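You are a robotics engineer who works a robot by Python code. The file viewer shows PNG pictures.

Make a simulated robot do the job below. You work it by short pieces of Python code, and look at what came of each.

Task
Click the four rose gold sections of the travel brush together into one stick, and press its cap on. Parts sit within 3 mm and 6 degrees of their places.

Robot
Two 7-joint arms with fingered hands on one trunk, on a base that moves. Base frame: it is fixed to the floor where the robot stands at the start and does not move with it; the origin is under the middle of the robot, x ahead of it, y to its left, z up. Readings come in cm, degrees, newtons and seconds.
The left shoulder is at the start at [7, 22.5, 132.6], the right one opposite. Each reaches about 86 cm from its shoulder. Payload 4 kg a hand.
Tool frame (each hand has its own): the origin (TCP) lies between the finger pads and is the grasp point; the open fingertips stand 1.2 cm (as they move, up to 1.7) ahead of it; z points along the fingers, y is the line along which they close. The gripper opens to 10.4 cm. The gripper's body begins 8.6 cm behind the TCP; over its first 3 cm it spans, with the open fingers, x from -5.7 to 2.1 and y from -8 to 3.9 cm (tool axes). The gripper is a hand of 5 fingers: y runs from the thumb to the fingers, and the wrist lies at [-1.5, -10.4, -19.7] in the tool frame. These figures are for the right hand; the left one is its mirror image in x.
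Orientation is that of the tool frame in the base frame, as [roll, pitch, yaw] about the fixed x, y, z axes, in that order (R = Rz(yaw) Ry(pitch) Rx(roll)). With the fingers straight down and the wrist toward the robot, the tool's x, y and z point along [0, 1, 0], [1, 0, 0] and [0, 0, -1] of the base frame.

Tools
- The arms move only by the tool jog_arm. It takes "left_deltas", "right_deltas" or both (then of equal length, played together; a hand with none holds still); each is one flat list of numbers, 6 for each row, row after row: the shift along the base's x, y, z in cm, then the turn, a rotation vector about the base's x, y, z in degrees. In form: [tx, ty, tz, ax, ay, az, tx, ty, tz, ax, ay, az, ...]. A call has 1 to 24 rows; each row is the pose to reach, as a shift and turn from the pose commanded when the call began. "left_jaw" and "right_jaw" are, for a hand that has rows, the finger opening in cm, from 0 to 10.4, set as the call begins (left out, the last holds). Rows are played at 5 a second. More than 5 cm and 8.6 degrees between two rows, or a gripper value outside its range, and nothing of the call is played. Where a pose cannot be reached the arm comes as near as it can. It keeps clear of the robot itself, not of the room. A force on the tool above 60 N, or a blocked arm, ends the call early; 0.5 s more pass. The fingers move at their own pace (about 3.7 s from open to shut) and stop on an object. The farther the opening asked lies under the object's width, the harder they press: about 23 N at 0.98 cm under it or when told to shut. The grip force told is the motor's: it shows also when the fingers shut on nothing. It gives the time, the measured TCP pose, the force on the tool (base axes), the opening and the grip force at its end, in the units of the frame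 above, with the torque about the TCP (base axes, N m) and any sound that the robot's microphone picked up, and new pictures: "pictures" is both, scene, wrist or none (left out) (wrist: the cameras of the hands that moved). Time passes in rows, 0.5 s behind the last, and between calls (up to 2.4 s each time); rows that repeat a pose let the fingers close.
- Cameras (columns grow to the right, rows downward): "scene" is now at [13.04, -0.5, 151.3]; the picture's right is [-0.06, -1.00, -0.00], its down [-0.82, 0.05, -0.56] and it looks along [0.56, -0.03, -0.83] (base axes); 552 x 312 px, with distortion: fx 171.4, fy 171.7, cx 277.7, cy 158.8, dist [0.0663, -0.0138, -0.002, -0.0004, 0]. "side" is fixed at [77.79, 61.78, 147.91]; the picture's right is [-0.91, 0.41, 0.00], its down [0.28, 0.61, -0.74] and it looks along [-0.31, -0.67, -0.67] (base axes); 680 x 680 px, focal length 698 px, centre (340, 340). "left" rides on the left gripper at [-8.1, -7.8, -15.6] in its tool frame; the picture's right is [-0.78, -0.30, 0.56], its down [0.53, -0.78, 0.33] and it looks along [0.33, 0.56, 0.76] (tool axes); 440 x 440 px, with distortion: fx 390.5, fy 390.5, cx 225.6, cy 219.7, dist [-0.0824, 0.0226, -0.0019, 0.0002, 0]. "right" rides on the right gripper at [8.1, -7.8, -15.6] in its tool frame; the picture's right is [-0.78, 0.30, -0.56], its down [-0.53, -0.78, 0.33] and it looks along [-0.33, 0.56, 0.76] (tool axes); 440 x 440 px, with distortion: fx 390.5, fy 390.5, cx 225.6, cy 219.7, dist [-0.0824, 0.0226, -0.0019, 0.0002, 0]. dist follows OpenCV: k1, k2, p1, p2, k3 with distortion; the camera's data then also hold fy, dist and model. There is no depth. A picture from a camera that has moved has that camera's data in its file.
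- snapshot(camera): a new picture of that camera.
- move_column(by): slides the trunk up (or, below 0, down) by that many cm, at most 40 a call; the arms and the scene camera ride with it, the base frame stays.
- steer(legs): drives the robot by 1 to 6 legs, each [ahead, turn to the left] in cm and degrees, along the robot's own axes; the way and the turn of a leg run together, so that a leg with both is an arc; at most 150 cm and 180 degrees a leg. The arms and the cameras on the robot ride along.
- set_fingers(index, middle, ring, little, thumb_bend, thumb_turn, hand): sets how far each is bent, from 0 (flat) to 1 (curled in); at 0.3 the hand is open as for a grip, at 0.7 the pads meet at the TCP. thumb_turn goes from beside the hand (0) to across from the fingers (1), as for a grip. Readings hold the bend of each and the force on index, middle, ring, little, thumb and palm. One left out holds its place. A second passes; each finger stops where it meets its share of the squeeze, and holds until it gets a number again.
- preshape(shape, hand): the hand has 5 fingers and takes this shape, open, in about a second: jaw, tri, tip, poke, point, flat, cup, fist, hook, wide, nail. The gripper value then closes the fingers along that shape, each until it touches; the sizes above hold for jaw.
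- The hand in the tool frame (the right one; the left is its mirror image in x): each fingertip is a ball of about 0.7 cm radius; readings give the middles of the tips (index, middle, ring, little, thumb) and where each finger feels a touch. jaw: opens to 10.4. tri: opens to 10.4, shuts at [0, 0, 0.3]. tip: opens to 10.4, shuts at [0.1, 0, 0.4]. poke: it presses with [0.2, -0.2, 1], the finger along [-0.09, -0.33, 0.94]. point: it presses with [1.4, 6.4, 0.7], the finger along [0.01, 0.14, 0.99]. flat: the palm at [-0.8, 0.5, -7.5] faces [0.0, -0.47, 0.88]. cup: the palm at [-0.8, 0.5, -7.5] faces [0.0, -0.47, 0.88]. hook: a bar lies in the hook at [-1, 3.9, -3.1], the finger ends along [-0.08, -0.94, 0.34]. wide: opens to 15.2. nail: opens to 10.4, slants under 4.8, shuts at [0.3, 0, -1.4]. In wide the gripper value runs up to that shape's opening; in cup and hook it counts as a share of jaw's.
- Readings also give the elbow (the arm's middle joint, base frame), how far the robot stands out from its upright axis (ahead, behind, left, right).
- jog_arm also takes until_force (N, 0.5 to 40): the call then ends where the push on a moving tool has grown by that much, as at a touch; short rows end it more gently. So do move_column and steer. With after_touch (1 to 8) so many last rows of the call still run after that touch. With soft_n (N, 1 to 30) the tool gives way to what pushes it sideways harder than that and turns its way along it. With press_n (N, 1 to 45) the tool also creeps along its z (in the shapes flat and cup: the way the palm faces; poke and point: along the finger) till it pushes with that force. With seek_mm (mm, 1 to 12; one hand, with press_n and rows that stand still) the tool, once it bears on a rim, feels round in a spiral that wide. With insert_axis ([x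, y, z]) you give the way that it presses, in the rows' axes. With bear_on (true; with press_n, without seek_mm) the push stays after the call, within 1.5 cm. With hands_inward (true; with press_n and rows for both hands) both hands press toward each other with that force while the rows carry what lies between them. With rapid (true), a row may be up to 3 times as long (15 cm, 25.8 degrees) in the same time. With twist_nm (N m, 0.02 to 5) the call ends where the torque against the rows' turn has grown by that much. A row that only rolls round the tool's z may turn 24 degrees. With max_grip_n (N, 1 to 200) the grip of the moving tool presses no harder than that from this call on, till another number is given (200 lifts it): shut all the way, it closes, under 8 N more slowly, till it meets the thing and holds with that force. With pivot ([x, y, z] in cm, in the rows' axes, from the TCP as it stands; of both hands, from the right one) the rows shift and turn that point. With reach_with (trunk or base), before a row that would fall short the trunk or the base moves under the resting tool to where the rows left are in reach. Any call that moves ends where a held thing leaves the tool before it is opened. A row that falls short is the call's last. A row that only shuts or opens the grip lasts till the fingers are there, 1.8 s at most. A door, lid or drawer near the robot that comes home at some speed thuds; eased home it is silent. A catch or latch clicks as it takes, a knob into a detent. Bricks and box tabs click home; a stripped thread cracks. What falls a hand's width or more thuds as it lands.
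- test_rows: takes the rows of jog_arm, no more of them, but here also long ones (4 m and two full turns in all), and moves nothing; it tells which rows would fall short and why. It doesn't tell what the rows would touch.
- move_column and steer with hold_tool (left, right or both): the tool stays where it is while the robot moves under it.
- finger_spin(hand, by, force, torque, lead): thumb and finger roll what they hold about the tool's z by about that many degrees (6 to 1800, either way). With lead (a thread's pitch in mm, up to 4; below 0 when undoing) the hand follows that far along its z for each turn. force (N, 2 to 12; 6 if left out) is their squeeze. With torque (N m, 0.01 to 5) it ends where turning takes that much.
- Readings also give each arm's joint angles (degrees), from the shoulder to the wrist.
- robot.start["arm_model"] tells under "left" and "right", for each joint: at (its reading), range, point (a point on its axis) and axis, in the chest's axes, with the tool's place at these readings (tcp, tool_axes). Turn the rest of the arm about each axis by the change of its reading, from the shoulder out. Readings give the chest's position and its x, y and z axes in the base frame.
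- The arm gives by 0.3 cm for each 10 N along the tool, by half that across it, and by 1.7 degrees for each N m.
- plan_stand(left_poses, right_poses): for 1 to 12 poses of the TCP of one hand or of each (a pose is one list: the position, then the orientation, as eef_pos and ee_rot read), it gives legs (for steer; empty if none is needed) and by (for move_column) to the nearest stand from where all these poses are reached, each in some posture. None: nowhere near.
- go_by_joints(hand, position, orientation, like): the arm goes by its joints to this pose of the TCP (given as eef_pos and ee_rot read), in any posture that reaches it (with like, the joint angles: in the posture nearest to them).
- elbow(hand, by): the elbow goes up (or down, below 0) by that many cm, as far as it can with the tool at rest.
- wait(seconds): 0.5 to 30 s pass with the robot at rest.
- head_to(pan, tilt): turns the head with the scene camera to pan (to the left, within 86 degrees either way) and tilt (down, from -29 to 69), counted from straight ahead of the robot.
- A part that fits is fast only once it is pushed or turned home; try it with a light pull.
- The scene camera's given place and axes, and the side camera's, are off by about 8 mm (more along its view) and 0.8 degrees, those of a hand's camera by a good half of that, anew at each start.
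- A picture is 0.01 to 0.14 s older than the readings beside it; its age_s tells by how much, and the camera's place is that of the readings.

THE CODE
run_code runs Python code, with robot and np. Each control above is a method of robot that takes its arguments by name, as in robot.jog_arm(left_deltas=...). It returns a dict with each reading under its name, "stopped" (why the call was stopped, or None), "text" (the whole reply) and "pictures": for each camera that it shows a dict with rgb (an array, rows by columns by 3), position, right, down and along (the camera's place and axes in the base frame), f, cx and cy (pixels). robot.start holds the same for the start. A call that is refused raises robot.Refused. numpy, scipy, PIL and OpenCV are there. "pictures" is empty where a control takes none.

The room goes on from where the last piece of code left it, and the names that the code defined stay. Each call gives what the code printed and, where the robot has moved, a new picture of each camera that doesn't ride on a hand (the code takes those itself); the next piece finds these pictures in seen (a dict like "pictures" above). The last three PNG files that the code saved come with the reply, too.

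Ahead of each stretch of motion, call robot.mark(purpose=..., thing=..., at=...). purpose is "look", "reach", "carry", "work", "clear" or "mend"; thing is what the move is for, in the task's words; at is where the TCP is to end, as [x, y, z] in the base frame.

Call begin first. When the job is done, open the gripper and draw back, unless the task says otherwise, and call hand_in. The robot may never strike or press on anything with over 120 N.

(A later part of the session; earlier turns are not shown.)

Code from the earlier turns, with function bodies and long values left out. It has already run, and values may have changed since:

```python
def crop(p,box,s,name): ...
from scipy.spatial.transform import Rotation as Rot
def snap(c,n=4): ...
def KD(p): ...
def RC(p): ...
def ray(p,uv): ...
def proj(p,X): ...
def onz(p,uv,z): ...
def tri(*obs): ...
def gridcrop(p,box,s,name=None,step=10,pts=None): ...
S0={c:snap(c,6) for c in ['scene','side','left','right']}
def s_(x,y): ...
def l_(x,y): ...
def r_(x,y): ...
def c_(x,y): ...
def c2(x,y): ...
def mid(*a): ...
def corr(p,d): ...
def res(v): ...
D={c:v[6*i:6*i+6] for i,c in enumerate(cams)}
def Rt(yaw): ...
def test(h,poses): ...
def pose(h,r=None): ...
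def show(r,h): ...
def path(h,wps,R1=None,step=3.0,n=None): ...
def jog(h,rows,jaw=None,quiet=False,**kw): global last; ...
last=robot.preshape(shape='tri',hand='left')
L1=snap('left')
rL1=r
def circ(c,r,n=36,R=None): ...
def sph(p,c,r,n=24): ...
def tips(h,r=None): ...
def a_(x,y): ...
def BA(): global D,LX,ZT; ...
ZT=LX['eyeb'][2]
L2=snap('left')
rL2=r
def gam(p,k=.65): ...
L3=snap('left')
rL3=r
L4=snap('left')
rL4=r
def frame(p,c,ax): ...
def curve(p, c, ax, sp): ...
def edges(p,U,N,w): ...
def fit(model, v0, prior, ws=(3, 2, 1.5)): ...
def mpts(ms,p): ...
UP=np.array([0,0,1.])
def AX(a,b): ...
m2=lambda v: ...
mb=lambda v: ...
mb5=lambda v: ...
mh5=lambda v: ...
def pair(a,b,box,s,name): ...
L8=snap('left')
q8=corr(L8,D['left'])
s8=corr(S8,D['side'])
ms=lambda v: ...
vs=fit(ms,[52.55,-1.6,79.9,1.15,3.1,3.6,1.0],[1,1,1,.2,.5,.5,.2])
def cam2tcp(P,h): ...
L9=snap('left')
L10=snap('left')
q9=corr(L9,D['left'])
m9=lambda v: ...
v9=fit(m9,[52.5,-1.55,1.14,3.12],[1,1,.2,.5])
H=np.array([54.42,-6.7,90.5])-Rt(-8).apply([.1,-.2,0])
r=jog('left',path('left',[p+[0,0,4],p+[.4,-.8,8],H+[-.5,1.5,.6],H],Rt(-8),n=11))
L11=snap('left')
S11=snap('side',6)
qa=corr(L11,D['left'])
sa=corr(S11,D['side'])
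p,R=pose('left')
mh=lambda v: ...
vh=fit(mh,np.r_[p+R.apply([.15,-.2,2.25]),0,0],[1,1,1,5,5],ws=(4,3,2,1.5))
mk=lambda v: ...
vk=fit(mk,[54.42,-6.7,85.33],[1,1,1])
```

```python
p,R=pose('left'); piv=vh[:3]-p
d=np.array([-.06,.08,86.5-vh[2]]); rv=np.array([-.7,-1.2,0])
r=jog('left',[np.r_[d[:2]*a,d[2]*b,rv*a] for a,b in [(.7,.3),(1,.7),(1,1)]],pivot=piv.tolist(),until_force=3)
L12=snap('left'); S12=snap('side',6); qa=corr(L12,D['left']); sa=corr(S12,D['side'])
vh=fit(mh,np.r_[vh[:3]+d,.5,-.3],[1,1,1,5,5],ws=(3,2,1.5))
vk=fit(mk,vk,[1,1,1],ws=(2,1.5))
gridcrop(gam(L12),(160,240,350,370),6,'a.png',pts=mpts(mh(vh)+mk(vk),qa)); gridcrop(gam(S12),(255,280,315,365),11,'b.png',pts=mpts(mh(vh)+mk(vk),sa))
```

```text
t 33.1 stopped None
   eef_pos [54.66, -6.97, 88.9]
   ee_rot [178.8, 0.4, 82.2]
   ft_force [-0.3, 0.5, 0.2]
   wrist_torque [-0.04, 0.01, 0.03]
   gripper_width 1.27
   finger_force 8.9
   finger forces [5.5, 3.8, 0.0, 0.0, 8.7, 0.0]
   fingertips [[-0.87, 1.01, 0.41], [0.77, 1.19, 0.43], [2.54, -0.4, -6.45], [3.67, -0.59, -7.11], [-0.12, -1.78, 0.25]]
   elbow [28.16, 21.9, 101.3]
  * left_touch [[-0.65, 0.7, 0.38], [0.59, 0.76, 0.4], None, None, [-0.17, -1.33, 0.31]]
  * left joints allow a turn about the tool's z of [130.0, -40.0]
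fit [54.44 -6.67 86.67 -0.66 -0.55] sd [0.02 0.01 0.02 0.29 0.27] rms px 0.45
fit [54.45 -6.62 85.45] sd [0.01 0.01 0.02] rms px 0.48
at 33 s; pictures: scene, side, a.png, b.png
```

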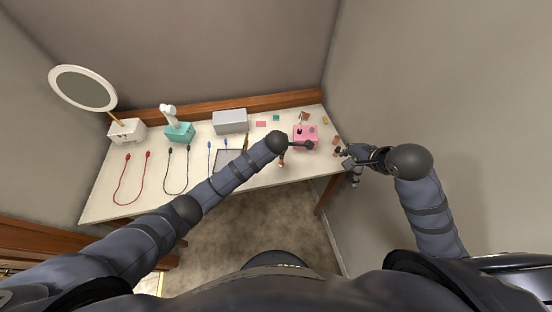

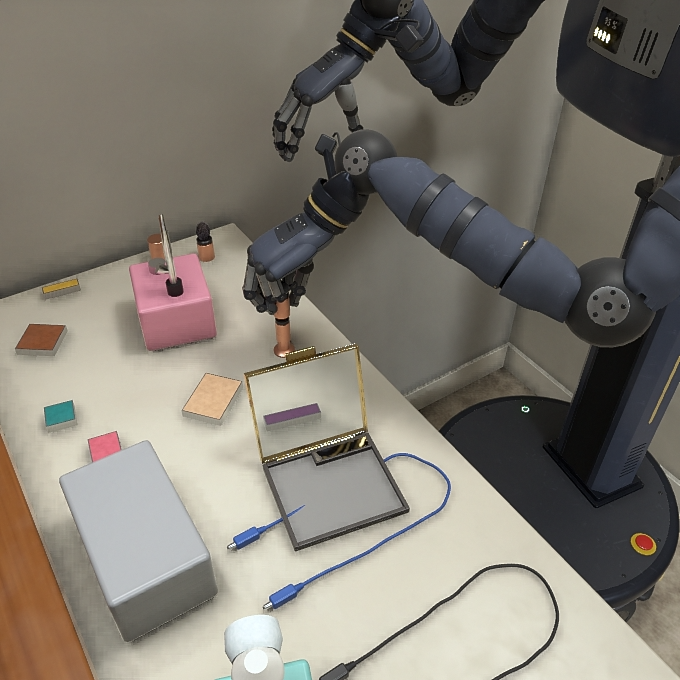

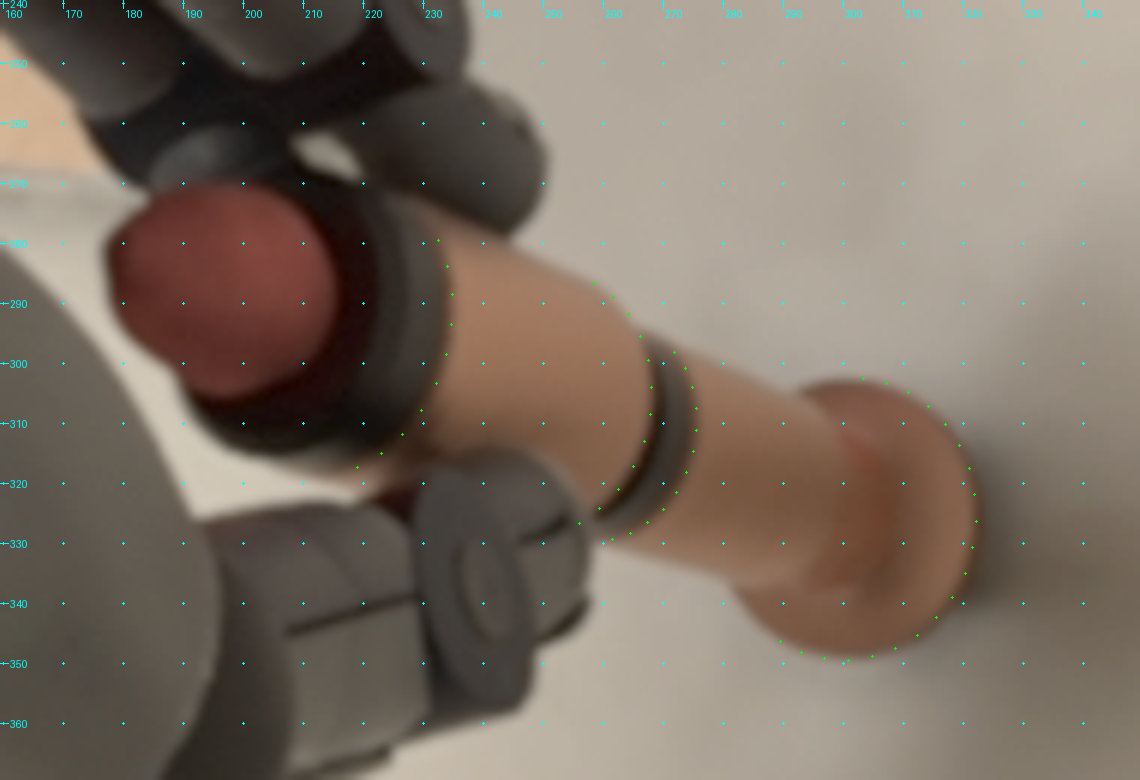

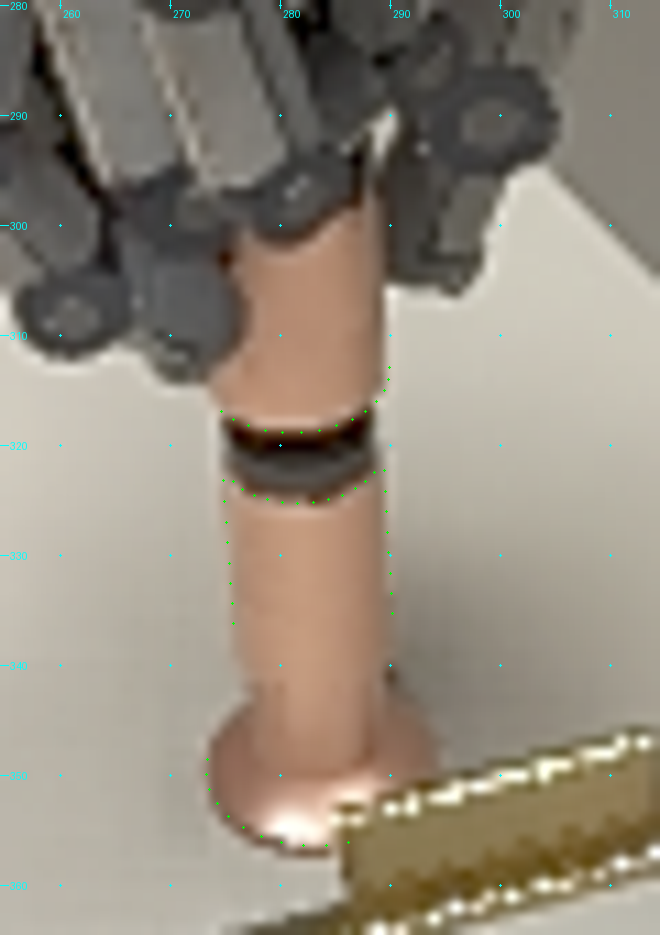

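```python
p,R=pose('left')
robot.mark(purpose='work',thing='click third section onto the stick',at=(p+[0,0,-1.3]).tolist())
r=jog('left',[[0,.05,-z,0,0,0] for z in (.3,.55,.75,.9,1.05,1.2,1.35,1.5,1.65)],until_force=10)
L13=snap('left'); S13=snap('side',6)
gridcrop(gam(L13),(160,240,350,370),6,'a.png'); gridcrop(gam(S13),(255,280,315,365),11,'b.png')
```

```text
t 35.4 stopped None
   eef_pos [54.51, -6.8, 87.6]
   ee_rot [178.7, 0.4, 82.2]
   ft_force [0.3, -0.2, 4.2]
   wrist_torque [-0.03, 0.01, 0.03]
   gripper_width 1.46
   finger_force 13.3
   finger forces [7.8, 6.4, 0.0, 0.0, 13.0, 0.0]
   fingertips [[-0.87, 1.01, 0.41], [0.92, 1.17, 0.31], [2.54, -0.4, -6.45], [3.67, -0.59, -7.11], [-0.03, -1.85, 0.36]]
   elbow [27.24, 21.84, 100.72]
  * left_touch [[-0.72, 0.78, 0.4], [0.69, 0.75, 0.45], None, None, [0.0, -1.18, 0.29]]
  * left joints allow a turn about the tool's z of [130.0, -40.0]
  * heard snap
at 35 s; pictures: scene, side, a.png, b.png
```

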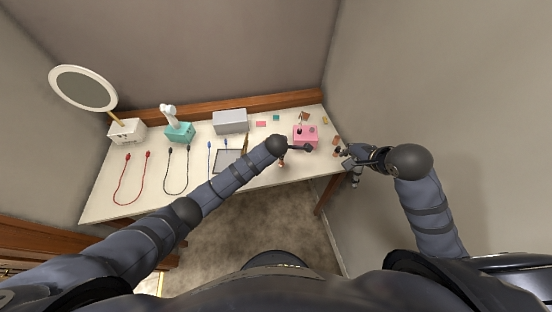

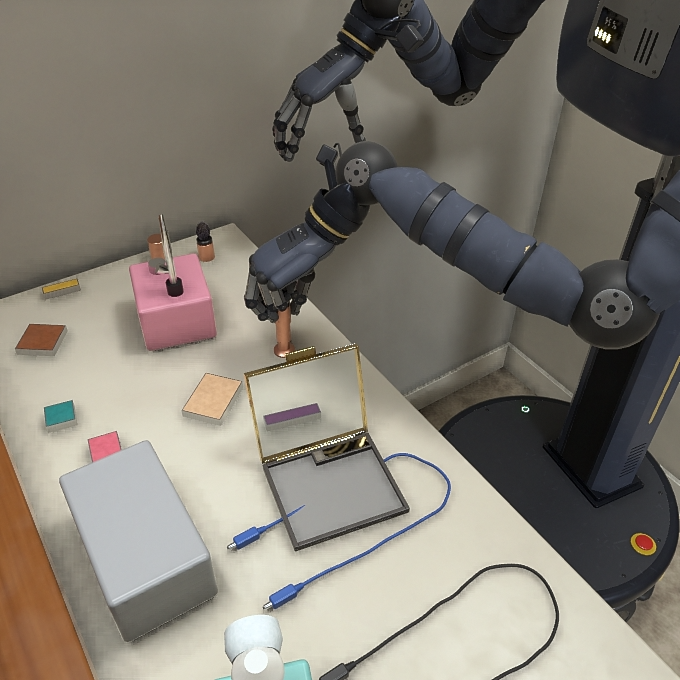

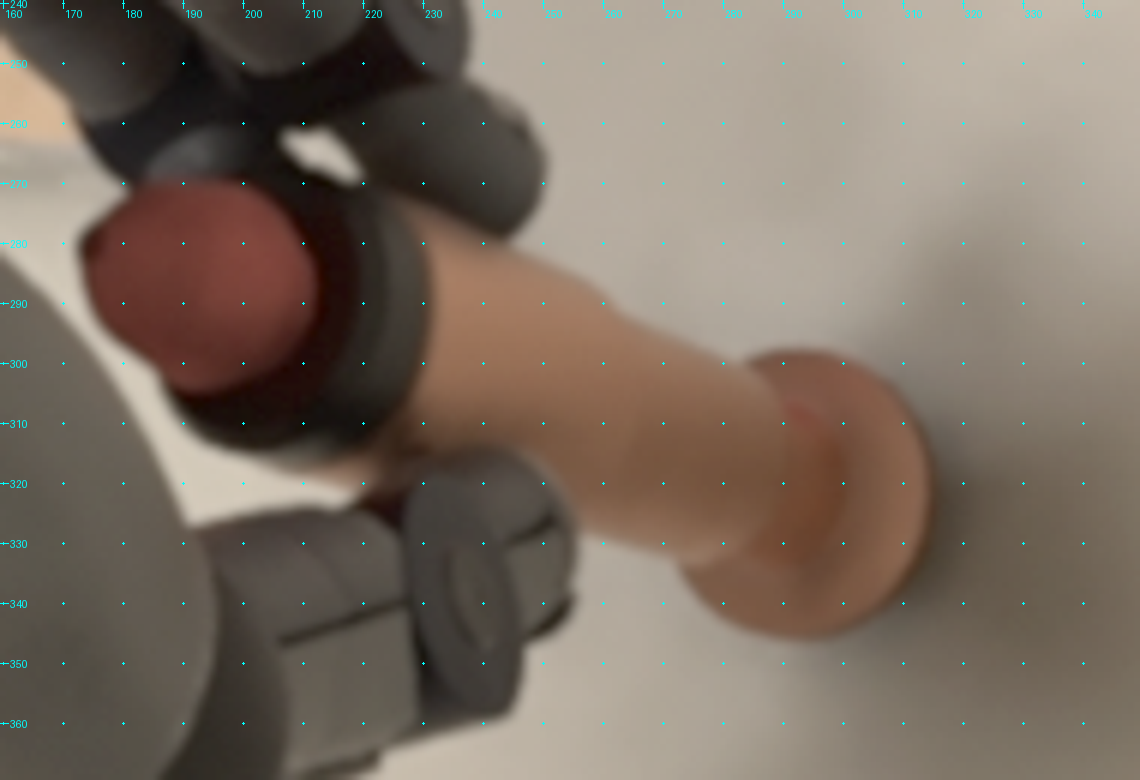

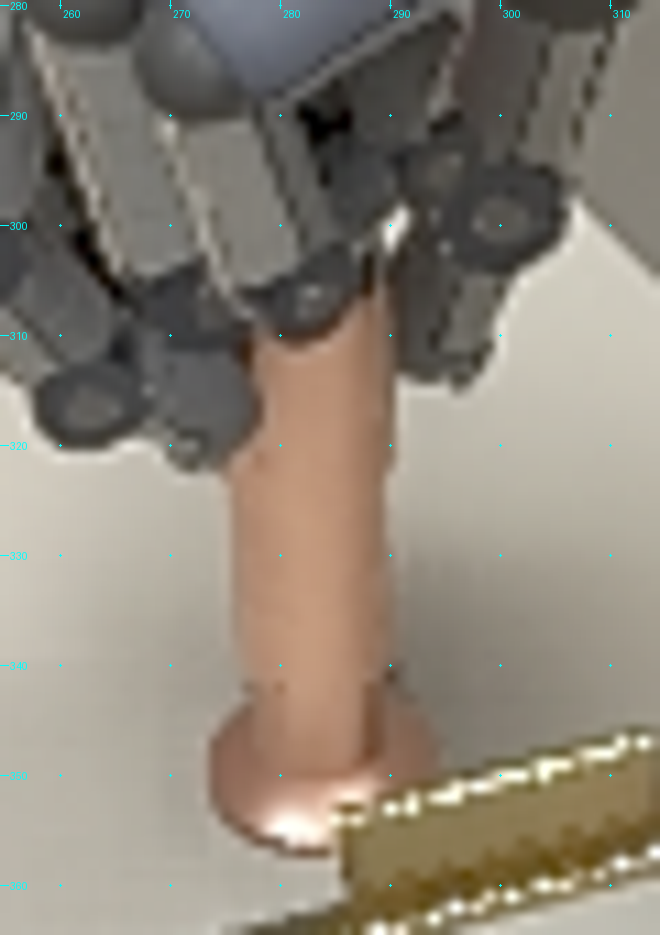

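```python
p,R=pose('left')
robot.mark(purpose='work',thing='light pull on the clicked section',at=(p+[0,0,.35]).tolist())
r=jog('left',[[0,0,.35,0,0,0],[0.03,0,.7,0,0,0]],until_force=8)
L14=snap('left'); S14=snap('side',6)
pair(L13,L14,(160,250,330,360),4.5,'a.png'); pair(S13,S14,(260,295,310,365),12,'b.png')
```

```text
t 36.3 stopped None
   eef_pos [54.6, -6.65, 87.88]
   ee_rot [178.7, 0.2, 82.2]
   ft_force [-0.4, 0.1, -0.2]
   wrist_torque [0.02, -0.01, -0.03]
   gripper_width 1.22
   finger_force 9.4
   finger forces [5.4, 4.3, 0.0, 0.1, 9.0, 0.0]
   fingertips [[-0.87, 1.01, 0.41], [0.74, 1.19, 0.38], [2.54, -0.4, -6.45], [3.67, -0.59, -7.11], [0.04, -1.76, 0.29]]
   elbow [27.69, 21.86, 100.76]
  * left_touch [[-0.61, 0.75, 0.42], [0.63, 0.82, 0.42], None, None, [0.08, -1.32, 0.22]]
  * left joints allow a turn about the tool's z of [130.0, -40.0]
at 36 s; pictures: scene, side, a.png, b.png
```

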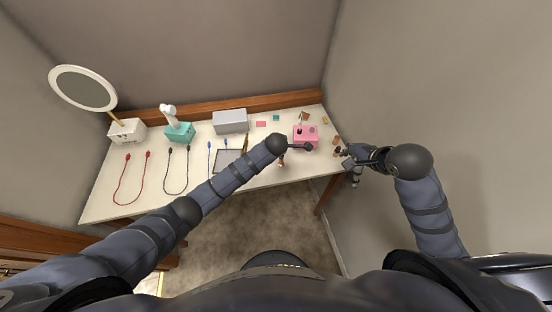

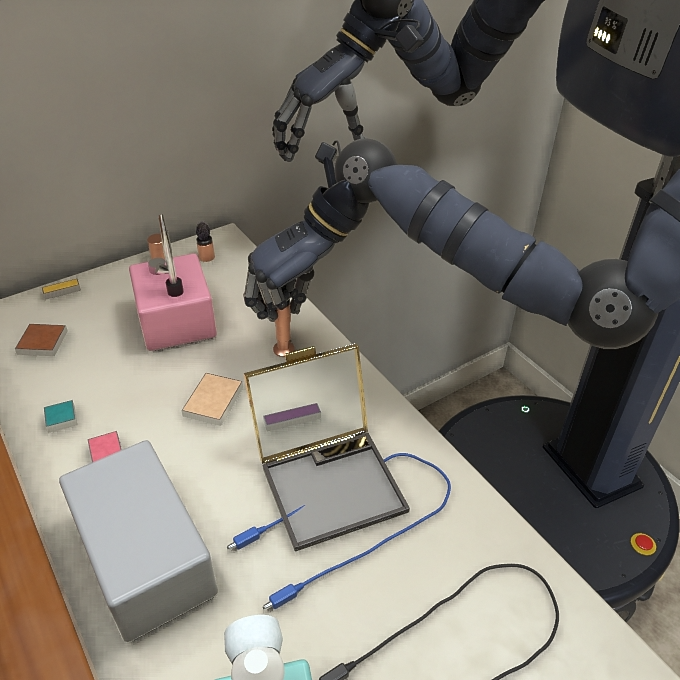

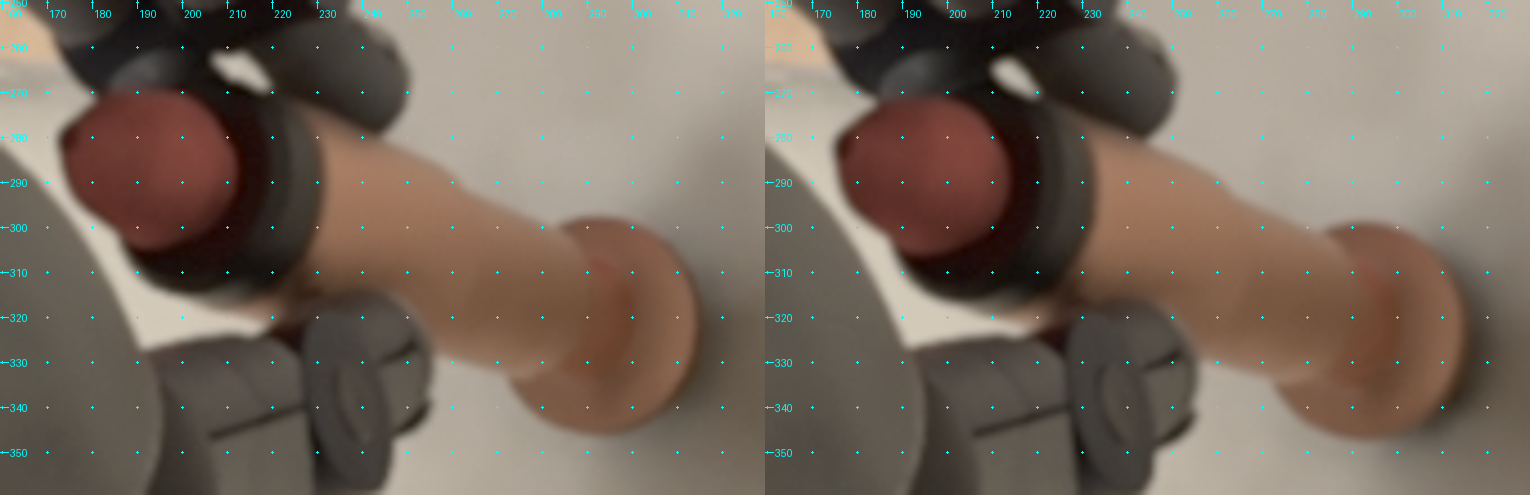

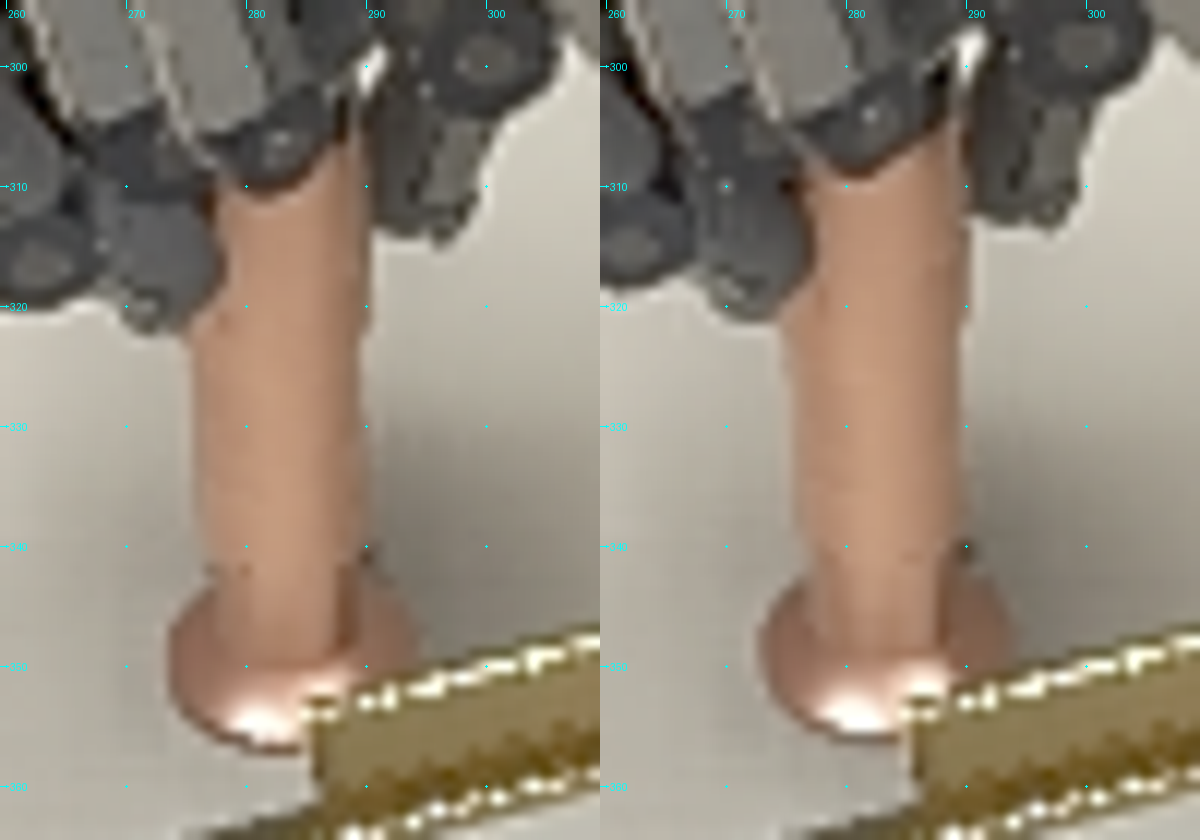

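```python
r=jog('left',[[0,0,-.2,0,0,0],[.04,0,-.36,0,0,0]],until_force=3,quiet=True); print(r['left_eef_pos'],r['left_ft_force'],r['stopped'])
p,R=pose('left')
robot.mark(purpose='clear',thing='third brush section (pink tip)',at=[45,19,100])
r=jog('left',[[0,0,0,0,0,0]],jaw=4.8,quiet=True); print(r['time'],r['left_gripper_width'],r.get('heard'))
r=jog('left',path('left',[p+[0,0,3],p+[-1,1.5,7.5],(49,6,99.5),(45,19,100)],Rt(0),n=14))
def swivel(S,Eb,W):
    S,Eb,W=map(np.array,(S,Eb,W)); a=(W-S)/np.linalg.norm(W-S); e=Eb-S; e=e-a*(e@a); dn=np.array([0,0,-1.]); dn=dn-a*(dn@a); dn/=np.linalg.norm(dn)
    return np.degrees(np.arctan2(e@np.cross(a,dn),e@dn))
for r_0 in (robot.start,rL1,rL2,rL4,last):
    for h,sg in (('left',1),('right',-1)):
        pp,RR=pose(h,r_0); print(h,round(swivel(np.array(r_0['chest position'])+[7,22.5*sg,0],r_0[h+'_elbow'],pp+RR.apply([1.5*sg,-10.4,-19.7])),1),end='; ')
    print()
rt=corr(S0['right'],D['right']); sd=corr(S0['side'],D['side'])
print('baseboard foot',onz(rt,r_(378,935),0),onz(rt,r_(312,1110),0),onz(sd,(420,408),0),onz(sd,(503,368),0))
print('table edge',onz(rt,r_(812,1080),ZT),onz(rt,r_(978,235),ZT))
S15=snap('side',6); R15=snap('right'); gridcrop(gam(S15),(255,275,315,365),11,'a.png'); gridcrop(R15,(0,0,440,440),2.4,'b.png',step=20)
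```

```text
[54.63, -6.7, 87.74] [0.3, -0.1, 2.1] None
39.0 4.71 None
t 42.2 stopped None
   eef_pos [45.0, 19.07, 99.95]
   ee_rot [-179.8, 0.2, 90.0]
   ft_force [-0.5, 0.1, 1.2]
   wrist_torque [0.0, -0.01, -0.04]
   gripper_width 4.71
   finger_force 0.1
   finger forces [0.0, 0.0, 0.0, 0.1, 0.0, 0.0]
   fingertips [[-0.87, 3.16, 0.37], [0.79, 3.16, 0.43], [2.51, -0.84, -5.59], [3.61, -0.78, -6.2], [0.01, -3.24, 0.32]]
   elbow [20.5, 44.36, 105.84]
  * left joints allow a turn about the tool's z of [240.0, -20.0]
left 19.1; right -34.8; 
left 25.4; right -35.3; 
left 24.5; right -35.2; 
left 35.9; right -35.2; 
left 52.6; right -35.5; 
baseboard foot [ 78.58 -37.81   0.  ] [ 62.28 -40.06   0.  ] [  0.6  -48.89   0.  ] [-30.15 -52.55   0.  ]
table edge [ 50.66 -40.97  80.03] [ 95.8  -34.39  80.03]
at 42 s; pictures: scene, side, a.png, b.png
```

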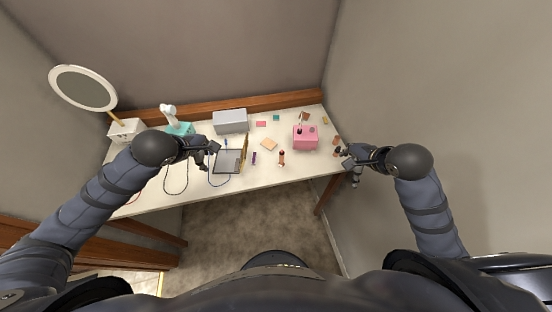

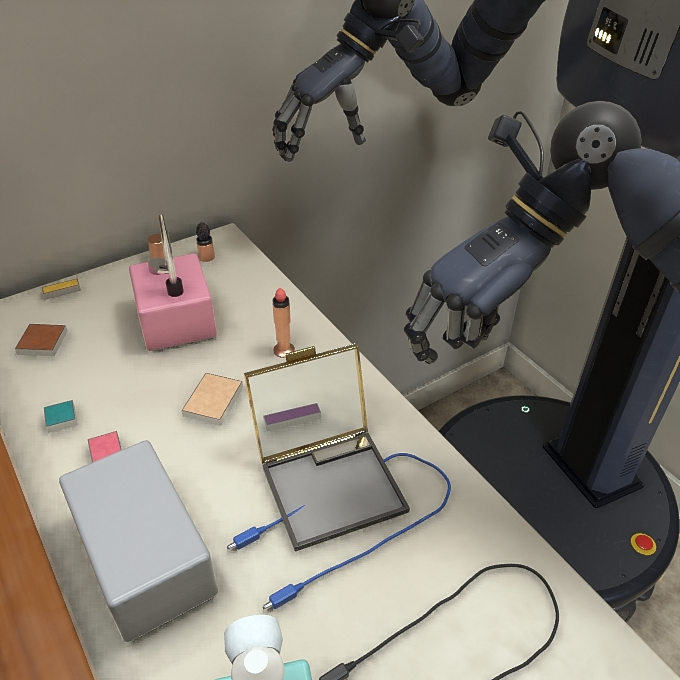

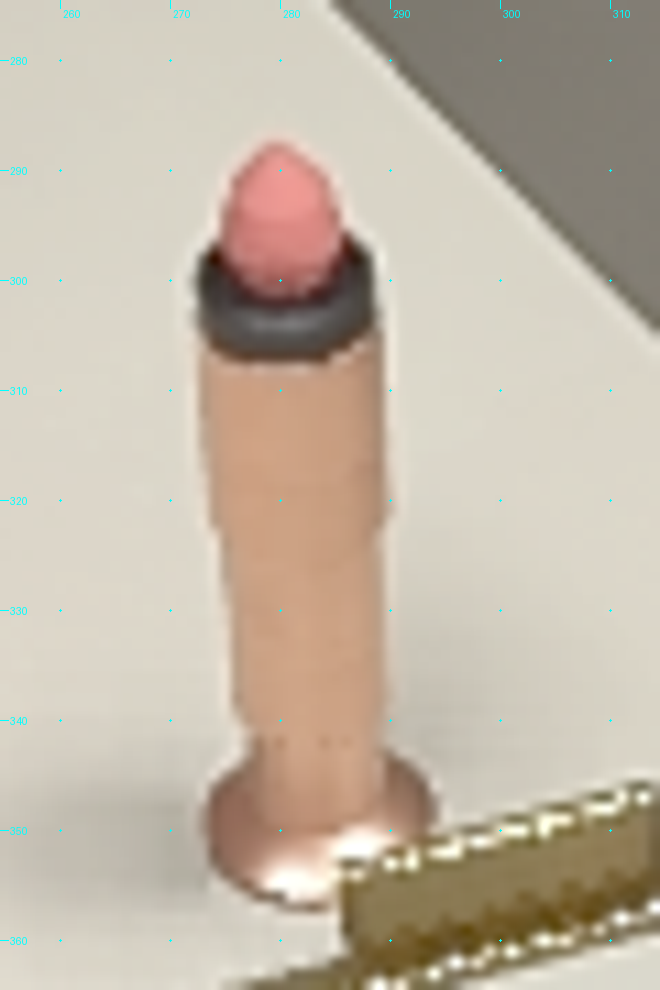

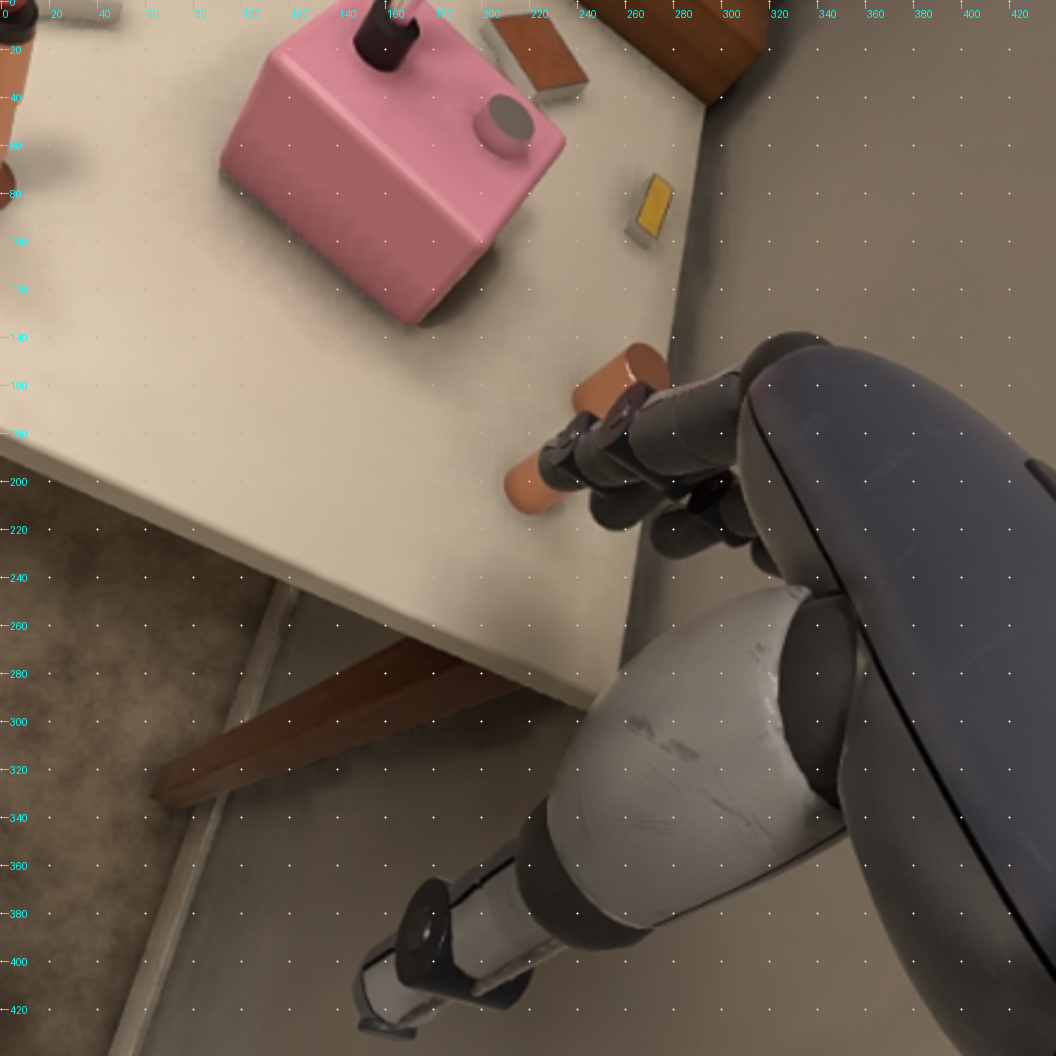

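```python
AM=robot.start['arm_model']
def fk(h,qd,chest):
    m=AM[h]; Rm=np.eye(3); t=np.zeros(3); P_=[];A_=[]
    for i in range(7):
        pt=np.array(m['point'][i]); ax=np.array(m['axis'][i]); P_.append(Rm@pt+t+chest); A_.append(Rm@ax)
        Ri=Rot.from_rotvec(ax*np.radians(qd[i]-m['at'][i])).as_matrix(); t=t+Rm@(pt-Ri@pt); Rm=Rm@Ri
    return Rm@np.array(m['tcp'])+t+chest, Rot.from_matrix(Rm@np.array(m['tool_axes']).T), np.array(P_), np.array(A_)
def sim(h,q0,chest,targets,n=20):
    q=np.array(q0,float); out=[]
    for pt,R1 in targets:
        p0,R0,_,_=fk(h,q,chest); rv=(R1*R0.inv()).as_rotvec()
        for u in np.arange(1,n+1)/n:
            pd=p0+u*(np.array(pt)-p0); Rd=Rot.from_rotvec(u*rv)*R0
            for it in range(3):
                p,R,P_,A_=fk(h,q,chest); J=np.vstack([np.cross(A_,p-P_).T,A_.T]); e=np.r_[pd-p,(Rd*R.inv()).as_rotvec()]
                q+=np.degrees(np.linalg.pinv(J)@e)
        print('  tcp',p,'elbow',P_[3],'wall gap',round(P_[3][1]+50-.145*P_[3][0],1),'q',q)
    return q
ch=np.array([0,0,126.65])
sim('left',robot.start['left_joint angles'],ch,[((69.5,29,90),Rt(-8)),((72.5,29.9,82.1),Rt(-8)),((62,16,98),Rt(-11)),((54.8,-6.7,88),Rt(-15)),((45,19,100),Rt(0))])
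print([x['left_elbow'] for x in (rL1,rL2,rL4,last)],last['left_joint angles'])
sim('right',last['right_joint angles'],ch,[((48,-30,95),Rt(0)),((57.8,-33,89),Rt(0)),((57.8,-33,82),Rt(0))])
```

```text
tcp [69.5 29.  90. ] elbow [ 28.81  33.15 104.23] wall gap 79.0 q [ 40.66  19.62 -13.5   66.04  27.03 -66.67  -4.45]
  tcp [72.5 29.9 82.1] elbow [ 31.69  30.64 106.25] wall gap 76.0 q [ 46.98  15.11 -14.27  39.66  29.31 -49.08 -14.32]
  tcp [62. 16. 98.] elbow [ 27.43  29.5  101.64] wall gap 75.5 q [ 35.9   13.36 -18.96  95.47  18.64 -88.26  10.77]
  tcp [54.8 -6.7 88. ] elbow [23.31 17.51 98.35] wall gap 64.1 q [ 27.28  -6.47 -39.84  86.47  -3.64 -78.2   27.06]
  tcp [ 45.  19. 100.] elbow [17.17 31.83 96.61] wall gap 79.3 q [  15.21   17.22  -13.69  134.49   10.9  -108.54   22.88]
[[29.01, 33.21, 104.28], [31.39, 30.88, 106.36], [28.37, 22.75, 101.48], [20.5, 44.36, 105.84]] [28.9, 43.7, -35.4, 134.3, 29.0, -97.6, 52.2]
  tcp [ 48. -30.  95.] elbow [ 12.08 -40.21  99.22] wall gap 8.0 q [  6.41  32.56  -1.25 123.14  26.91 -87.85  18.05]
  tcp [ 57.8 -33.   89. ] elbow [ 17.85 -38.37  99.78] wall gap 9.0 q [ 18.09  29.17  -6.86  96.11  25.96 -73.35   9.35]
  tcp [ 57.8 -33.   82. ] elbow [ 16.55 -37.02  98.55] wall gap 10.6 q [ 14.98  26.63  -8.3   87.7   23.78 -62.37   7.19]
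at 42 s; pictures: none, as the robot has not moved
```

```python
robot.mark(purpose='reach',thing='fourth brush section (powder brush)',at=[57.8,-32.9,82.1])
last=robot.preshape(shape='tri',hand='right')
r=jog('right',path('right',[(50,-30.3,96),(57.3,-32.7,89.5)],Rt(0)),jaw=4.8)
print(r['stands out'])
R16=snap('right'); S16=snap('side',6); rR16=r; qa=corr(R16,D['right']); sa=corr(S16,D['side']); T=tips('right')
PW=np.array([57.85,-32.95,79.95]); CP=np.array([65.05,-34.57,79.95])
pts=np.vstack([sph(qa,T[0],.7),sph(qa,T[1],.7),circ(PW,1.3),circ(PW+[0,0,3.1],1.3),circ(CP,1.45),circ(CP+[0,0,4.5],1.45)])
gridcrop(gam(R16),(120,140,340,380),4.5,'a.png',pts=proj(qa,pts),step=20); gridcrop(R16,(0,0,440,440),2,'b.png',step=20)
```

```text
t 45.6 stopped None
   eef_pos [57.55, -32.71, 89.32]
   ee_rot [-180.0, -0.1, 90.0]
   ft_force [0.5, 0.0, 0.2]
   wrist_torque [0.01, 0.0, 0.01]
   gripper_width 4.83
   finger_force 0.1
   finger forces [0.1, 0.0, 0.0, 0.0, 0.1, 0.0]
   fingertips [[0.95, 3.11, 0.35], [-0.89, 3.05, 0.32], [-2.53, -0.73, -5.49], [-3.65, -0.8, -6.13], [0.13, -3.21, 0.32]]
   elbow [17.52, -38.33, 99.92]
  * right joints allow a turn about the tool's z of [180.0, -140.0]
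[64.1, 27.0, 52.2, 45.6]
at 46 s; pictures: scene, side, a.png, b.png
```

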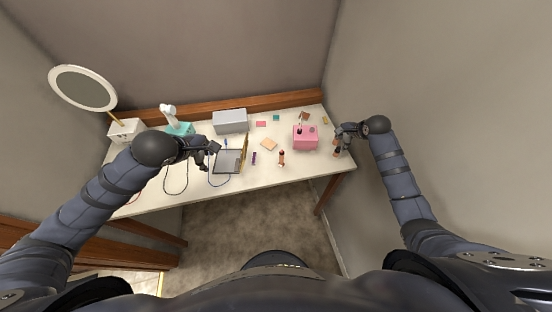

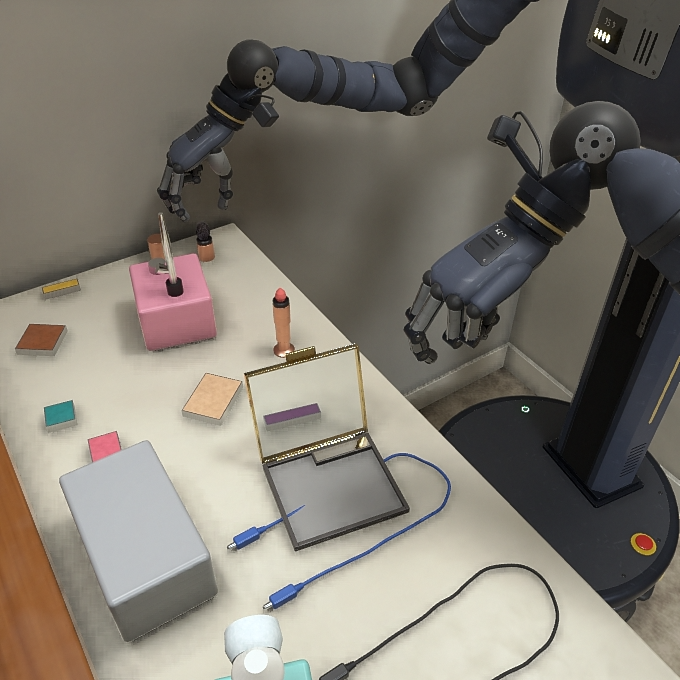

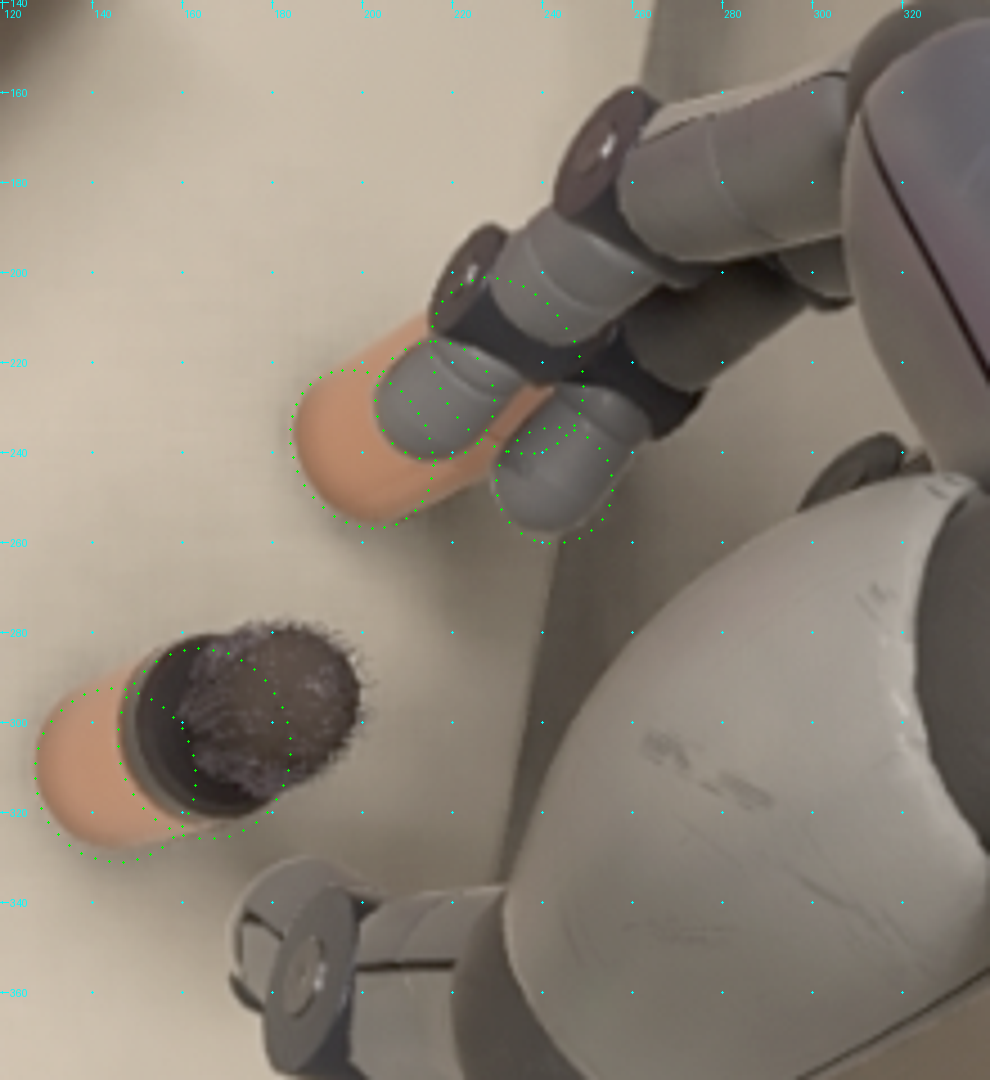

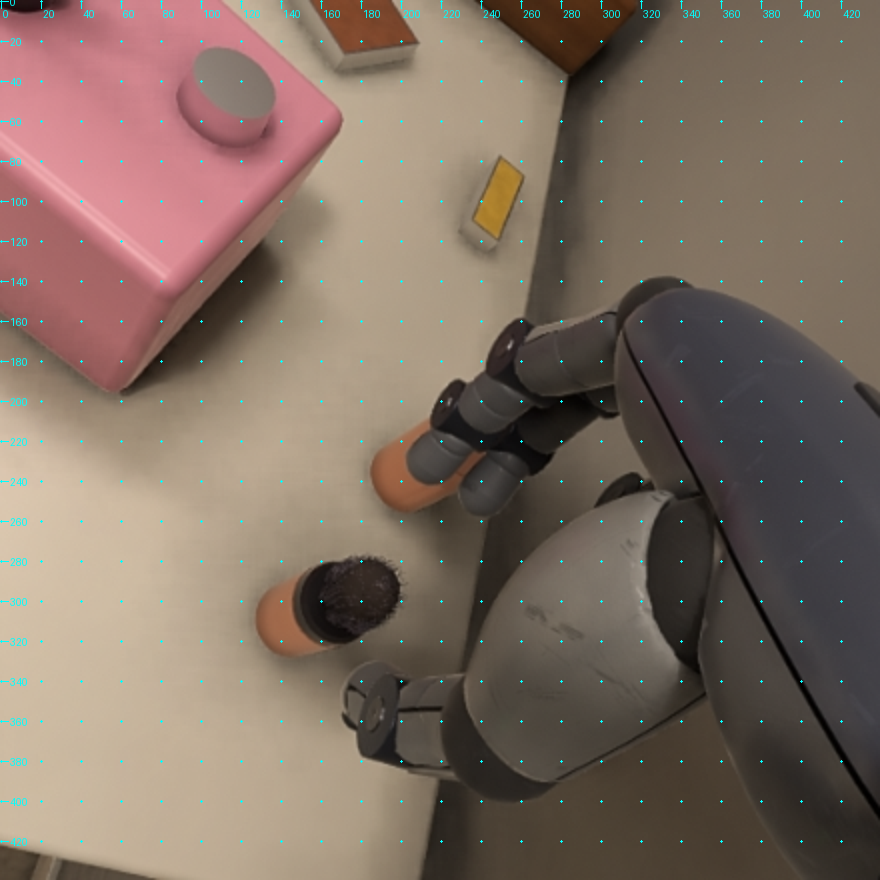

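```python
mp=lambda v:[(qa,v[:3],UP,s) for s in [('arc',0,v[3],-80,80),('side',v[3],.1,2.4,1),('side',v[3],.1,2.4,-1),('arc',v[4],v[3],-60,60)]]+[(sa,v[:3],UP,s) for s in [('arc',0,v[3],-90,90),('side',v[3],.1,2.5,1),('side',v[3],.1,2.5,-1)]]
vp=fit(mp,[58,-32.85,79.95,1.3,3.1],[1,1,1,.2,.5])
mc=lambda v:[(qa,np.r_[v[:2],vp[2]],UP,s) for s in [('arc',0,v[2],-90,90),('side',v[2],.1,2.4,1),('side',v[2],.1,2.4,-1)]]
vc=fit(mc,[65.1,-34.5,1.45],[1,1,.2])
p,R=pose('right'); print(cam2tcp(R16,'right')[0],p)
grid=np.array([p+R.apply([-.9,y,z]) for y in (3,4,5,6) for z in (1,0,-1,-2,-3,-4,-5)])
gridcrop(gam(S16),(140,150,245,275),9,'a.png',pts=np.vstack([proj(sa,grid),proj(sa,circ(np.r_[vc[:2],vp[2]+4.55],vc[2])),mpts(mp(vp),sa)]),step=100)
```

```text
fit [ 57.97 -32.85  79.9    1.27   3.13] sd [0.01 0.01 0.03 0.01 0.03] rms px 0.54
fit [ 65.15 -34.61   1.42] sd [0.02 0.01 0.01] rms px 0.17
[ 57.58 -32.66  89.32] [ 57.55 -32.71  89.32]
at 46 s; pictures: a.png
```

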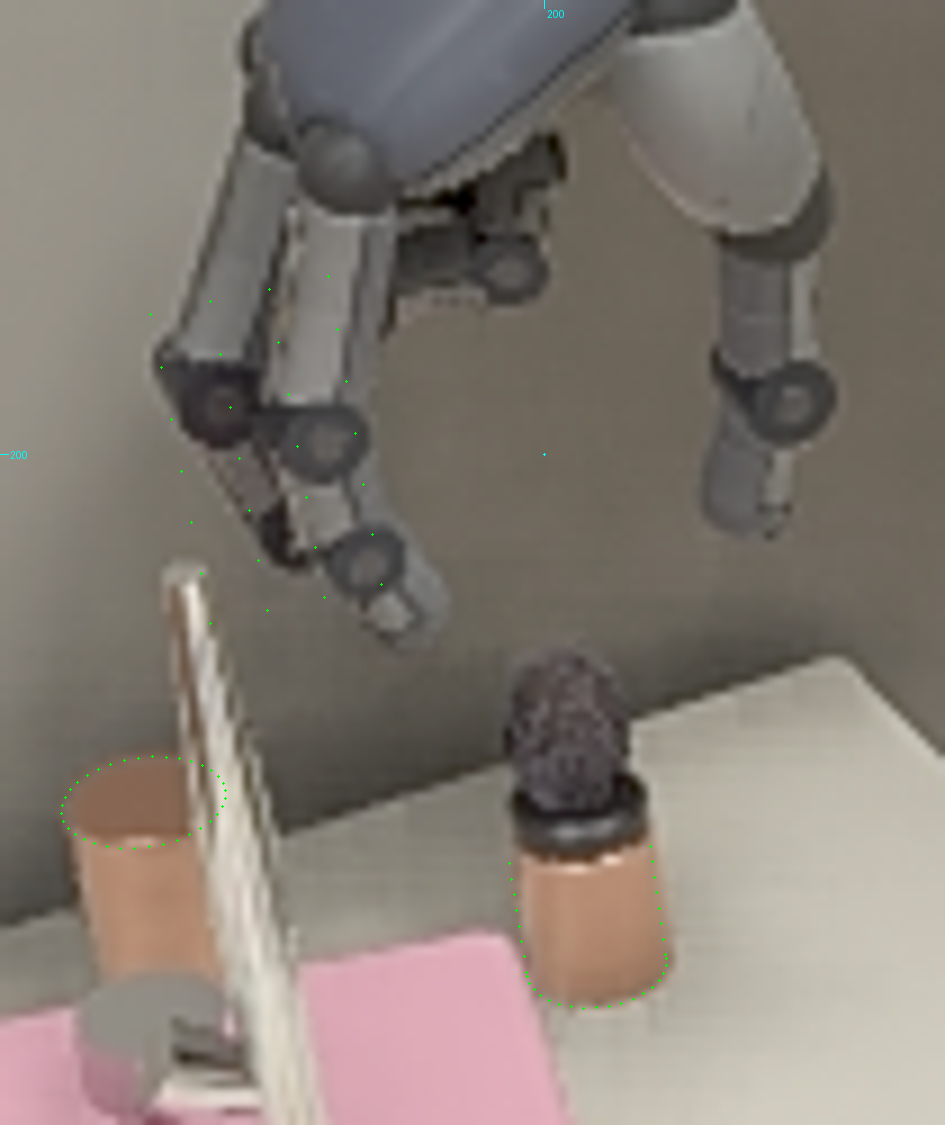

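```python
G=np.r_[vp[:2],82.2]-Rt(15).apply([0.03,0.0,0])
sim('right',last['right_joint angles'],ch,[(G,Rt(15))])
p,R=pose('right')
rows=path('right',[G+[-.15,0,5],G+[-.1,0,2],G],Rt(15),n=9)
rows[:,3:]=np.outer([.15,.45,.75,.95,1,1,1,1,1],rows[-1,3:])
r=jog('right',rows,jaw=3.6,until_force=4)
R17=snap('right'); S17=snap('side',6); qa=corr(R17,D['right']); T=tips('right'); p,R=pose('right')
m17=lambda v:[(qa,np.r_[v[:2],vp[2]],UP,s) for s in [('arc',0,v[2],-80,80),('side',v[2],.1,2.4,1),('side',v[2],.1,2.4,-1),('arc',v[3],v[2],-50,50)]]
v17=fit(m17,np.r_[vp[:2],1.28,3.13],[1,1,.2,.5]); pc,Rc=cam2tcp(R17,'right'); print('in tool',Rc.inv().apply(np.r_[v17[:2],vp[2]]-pc))
gridcrop(gam(R17),(140,180,310,370),5.5,'a.png',pts=np.vstack([mpts(m17(v17),qa),proj(qa,np.vstack([sph(qa,T[0],.7),sph(qa,T[1],.7)]))]),step=20); gridcrop(gam(S17),(135,180,245,285),9,'b.png')
```

```text
tcp [ 57.98 -32.88  82.2 ] elbow [ 17.34 -39.07 100.  ] wall gap 8.4 q [ 17.29  30.79 -10.4   83.91  38.95 -60.18 -10.58]
t 48.9 stopped None
   eef_pos [57.77, -32.84, 82.32]
   ee_rot [-179.7, 0.0, 105.2]
   ft_force [-0.3, 0.1, -0.5]
   wrist_torque [-0.03, -0.02, 0.0]
   gripper_width 3.46
   finger_force 0.0
   finger forces [0.0, 0.0, 0.1, 0.0, 0.1, 0.0]
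   fingertips [[0.86, 2.41, 0.4], [-0.97, 2.49, 0.43], [-2.53, -0.73, -5.49], [-3.67, -0.77, -6.22], [-0.01, -2.65, 0.26]]
   elbow [17.14, -39.01, 99.78]
  * right joints allow a turn about the tool's z of [160.0, -90.0]
fit [ 57.83 -32.85   1.29   3.11] sd [0.01 0.01 0.01 0.02] rms px 0.41
in tool [-0.17  0.    2.31]
at 49 s; pictures: scene, side, a.png, b.png
```

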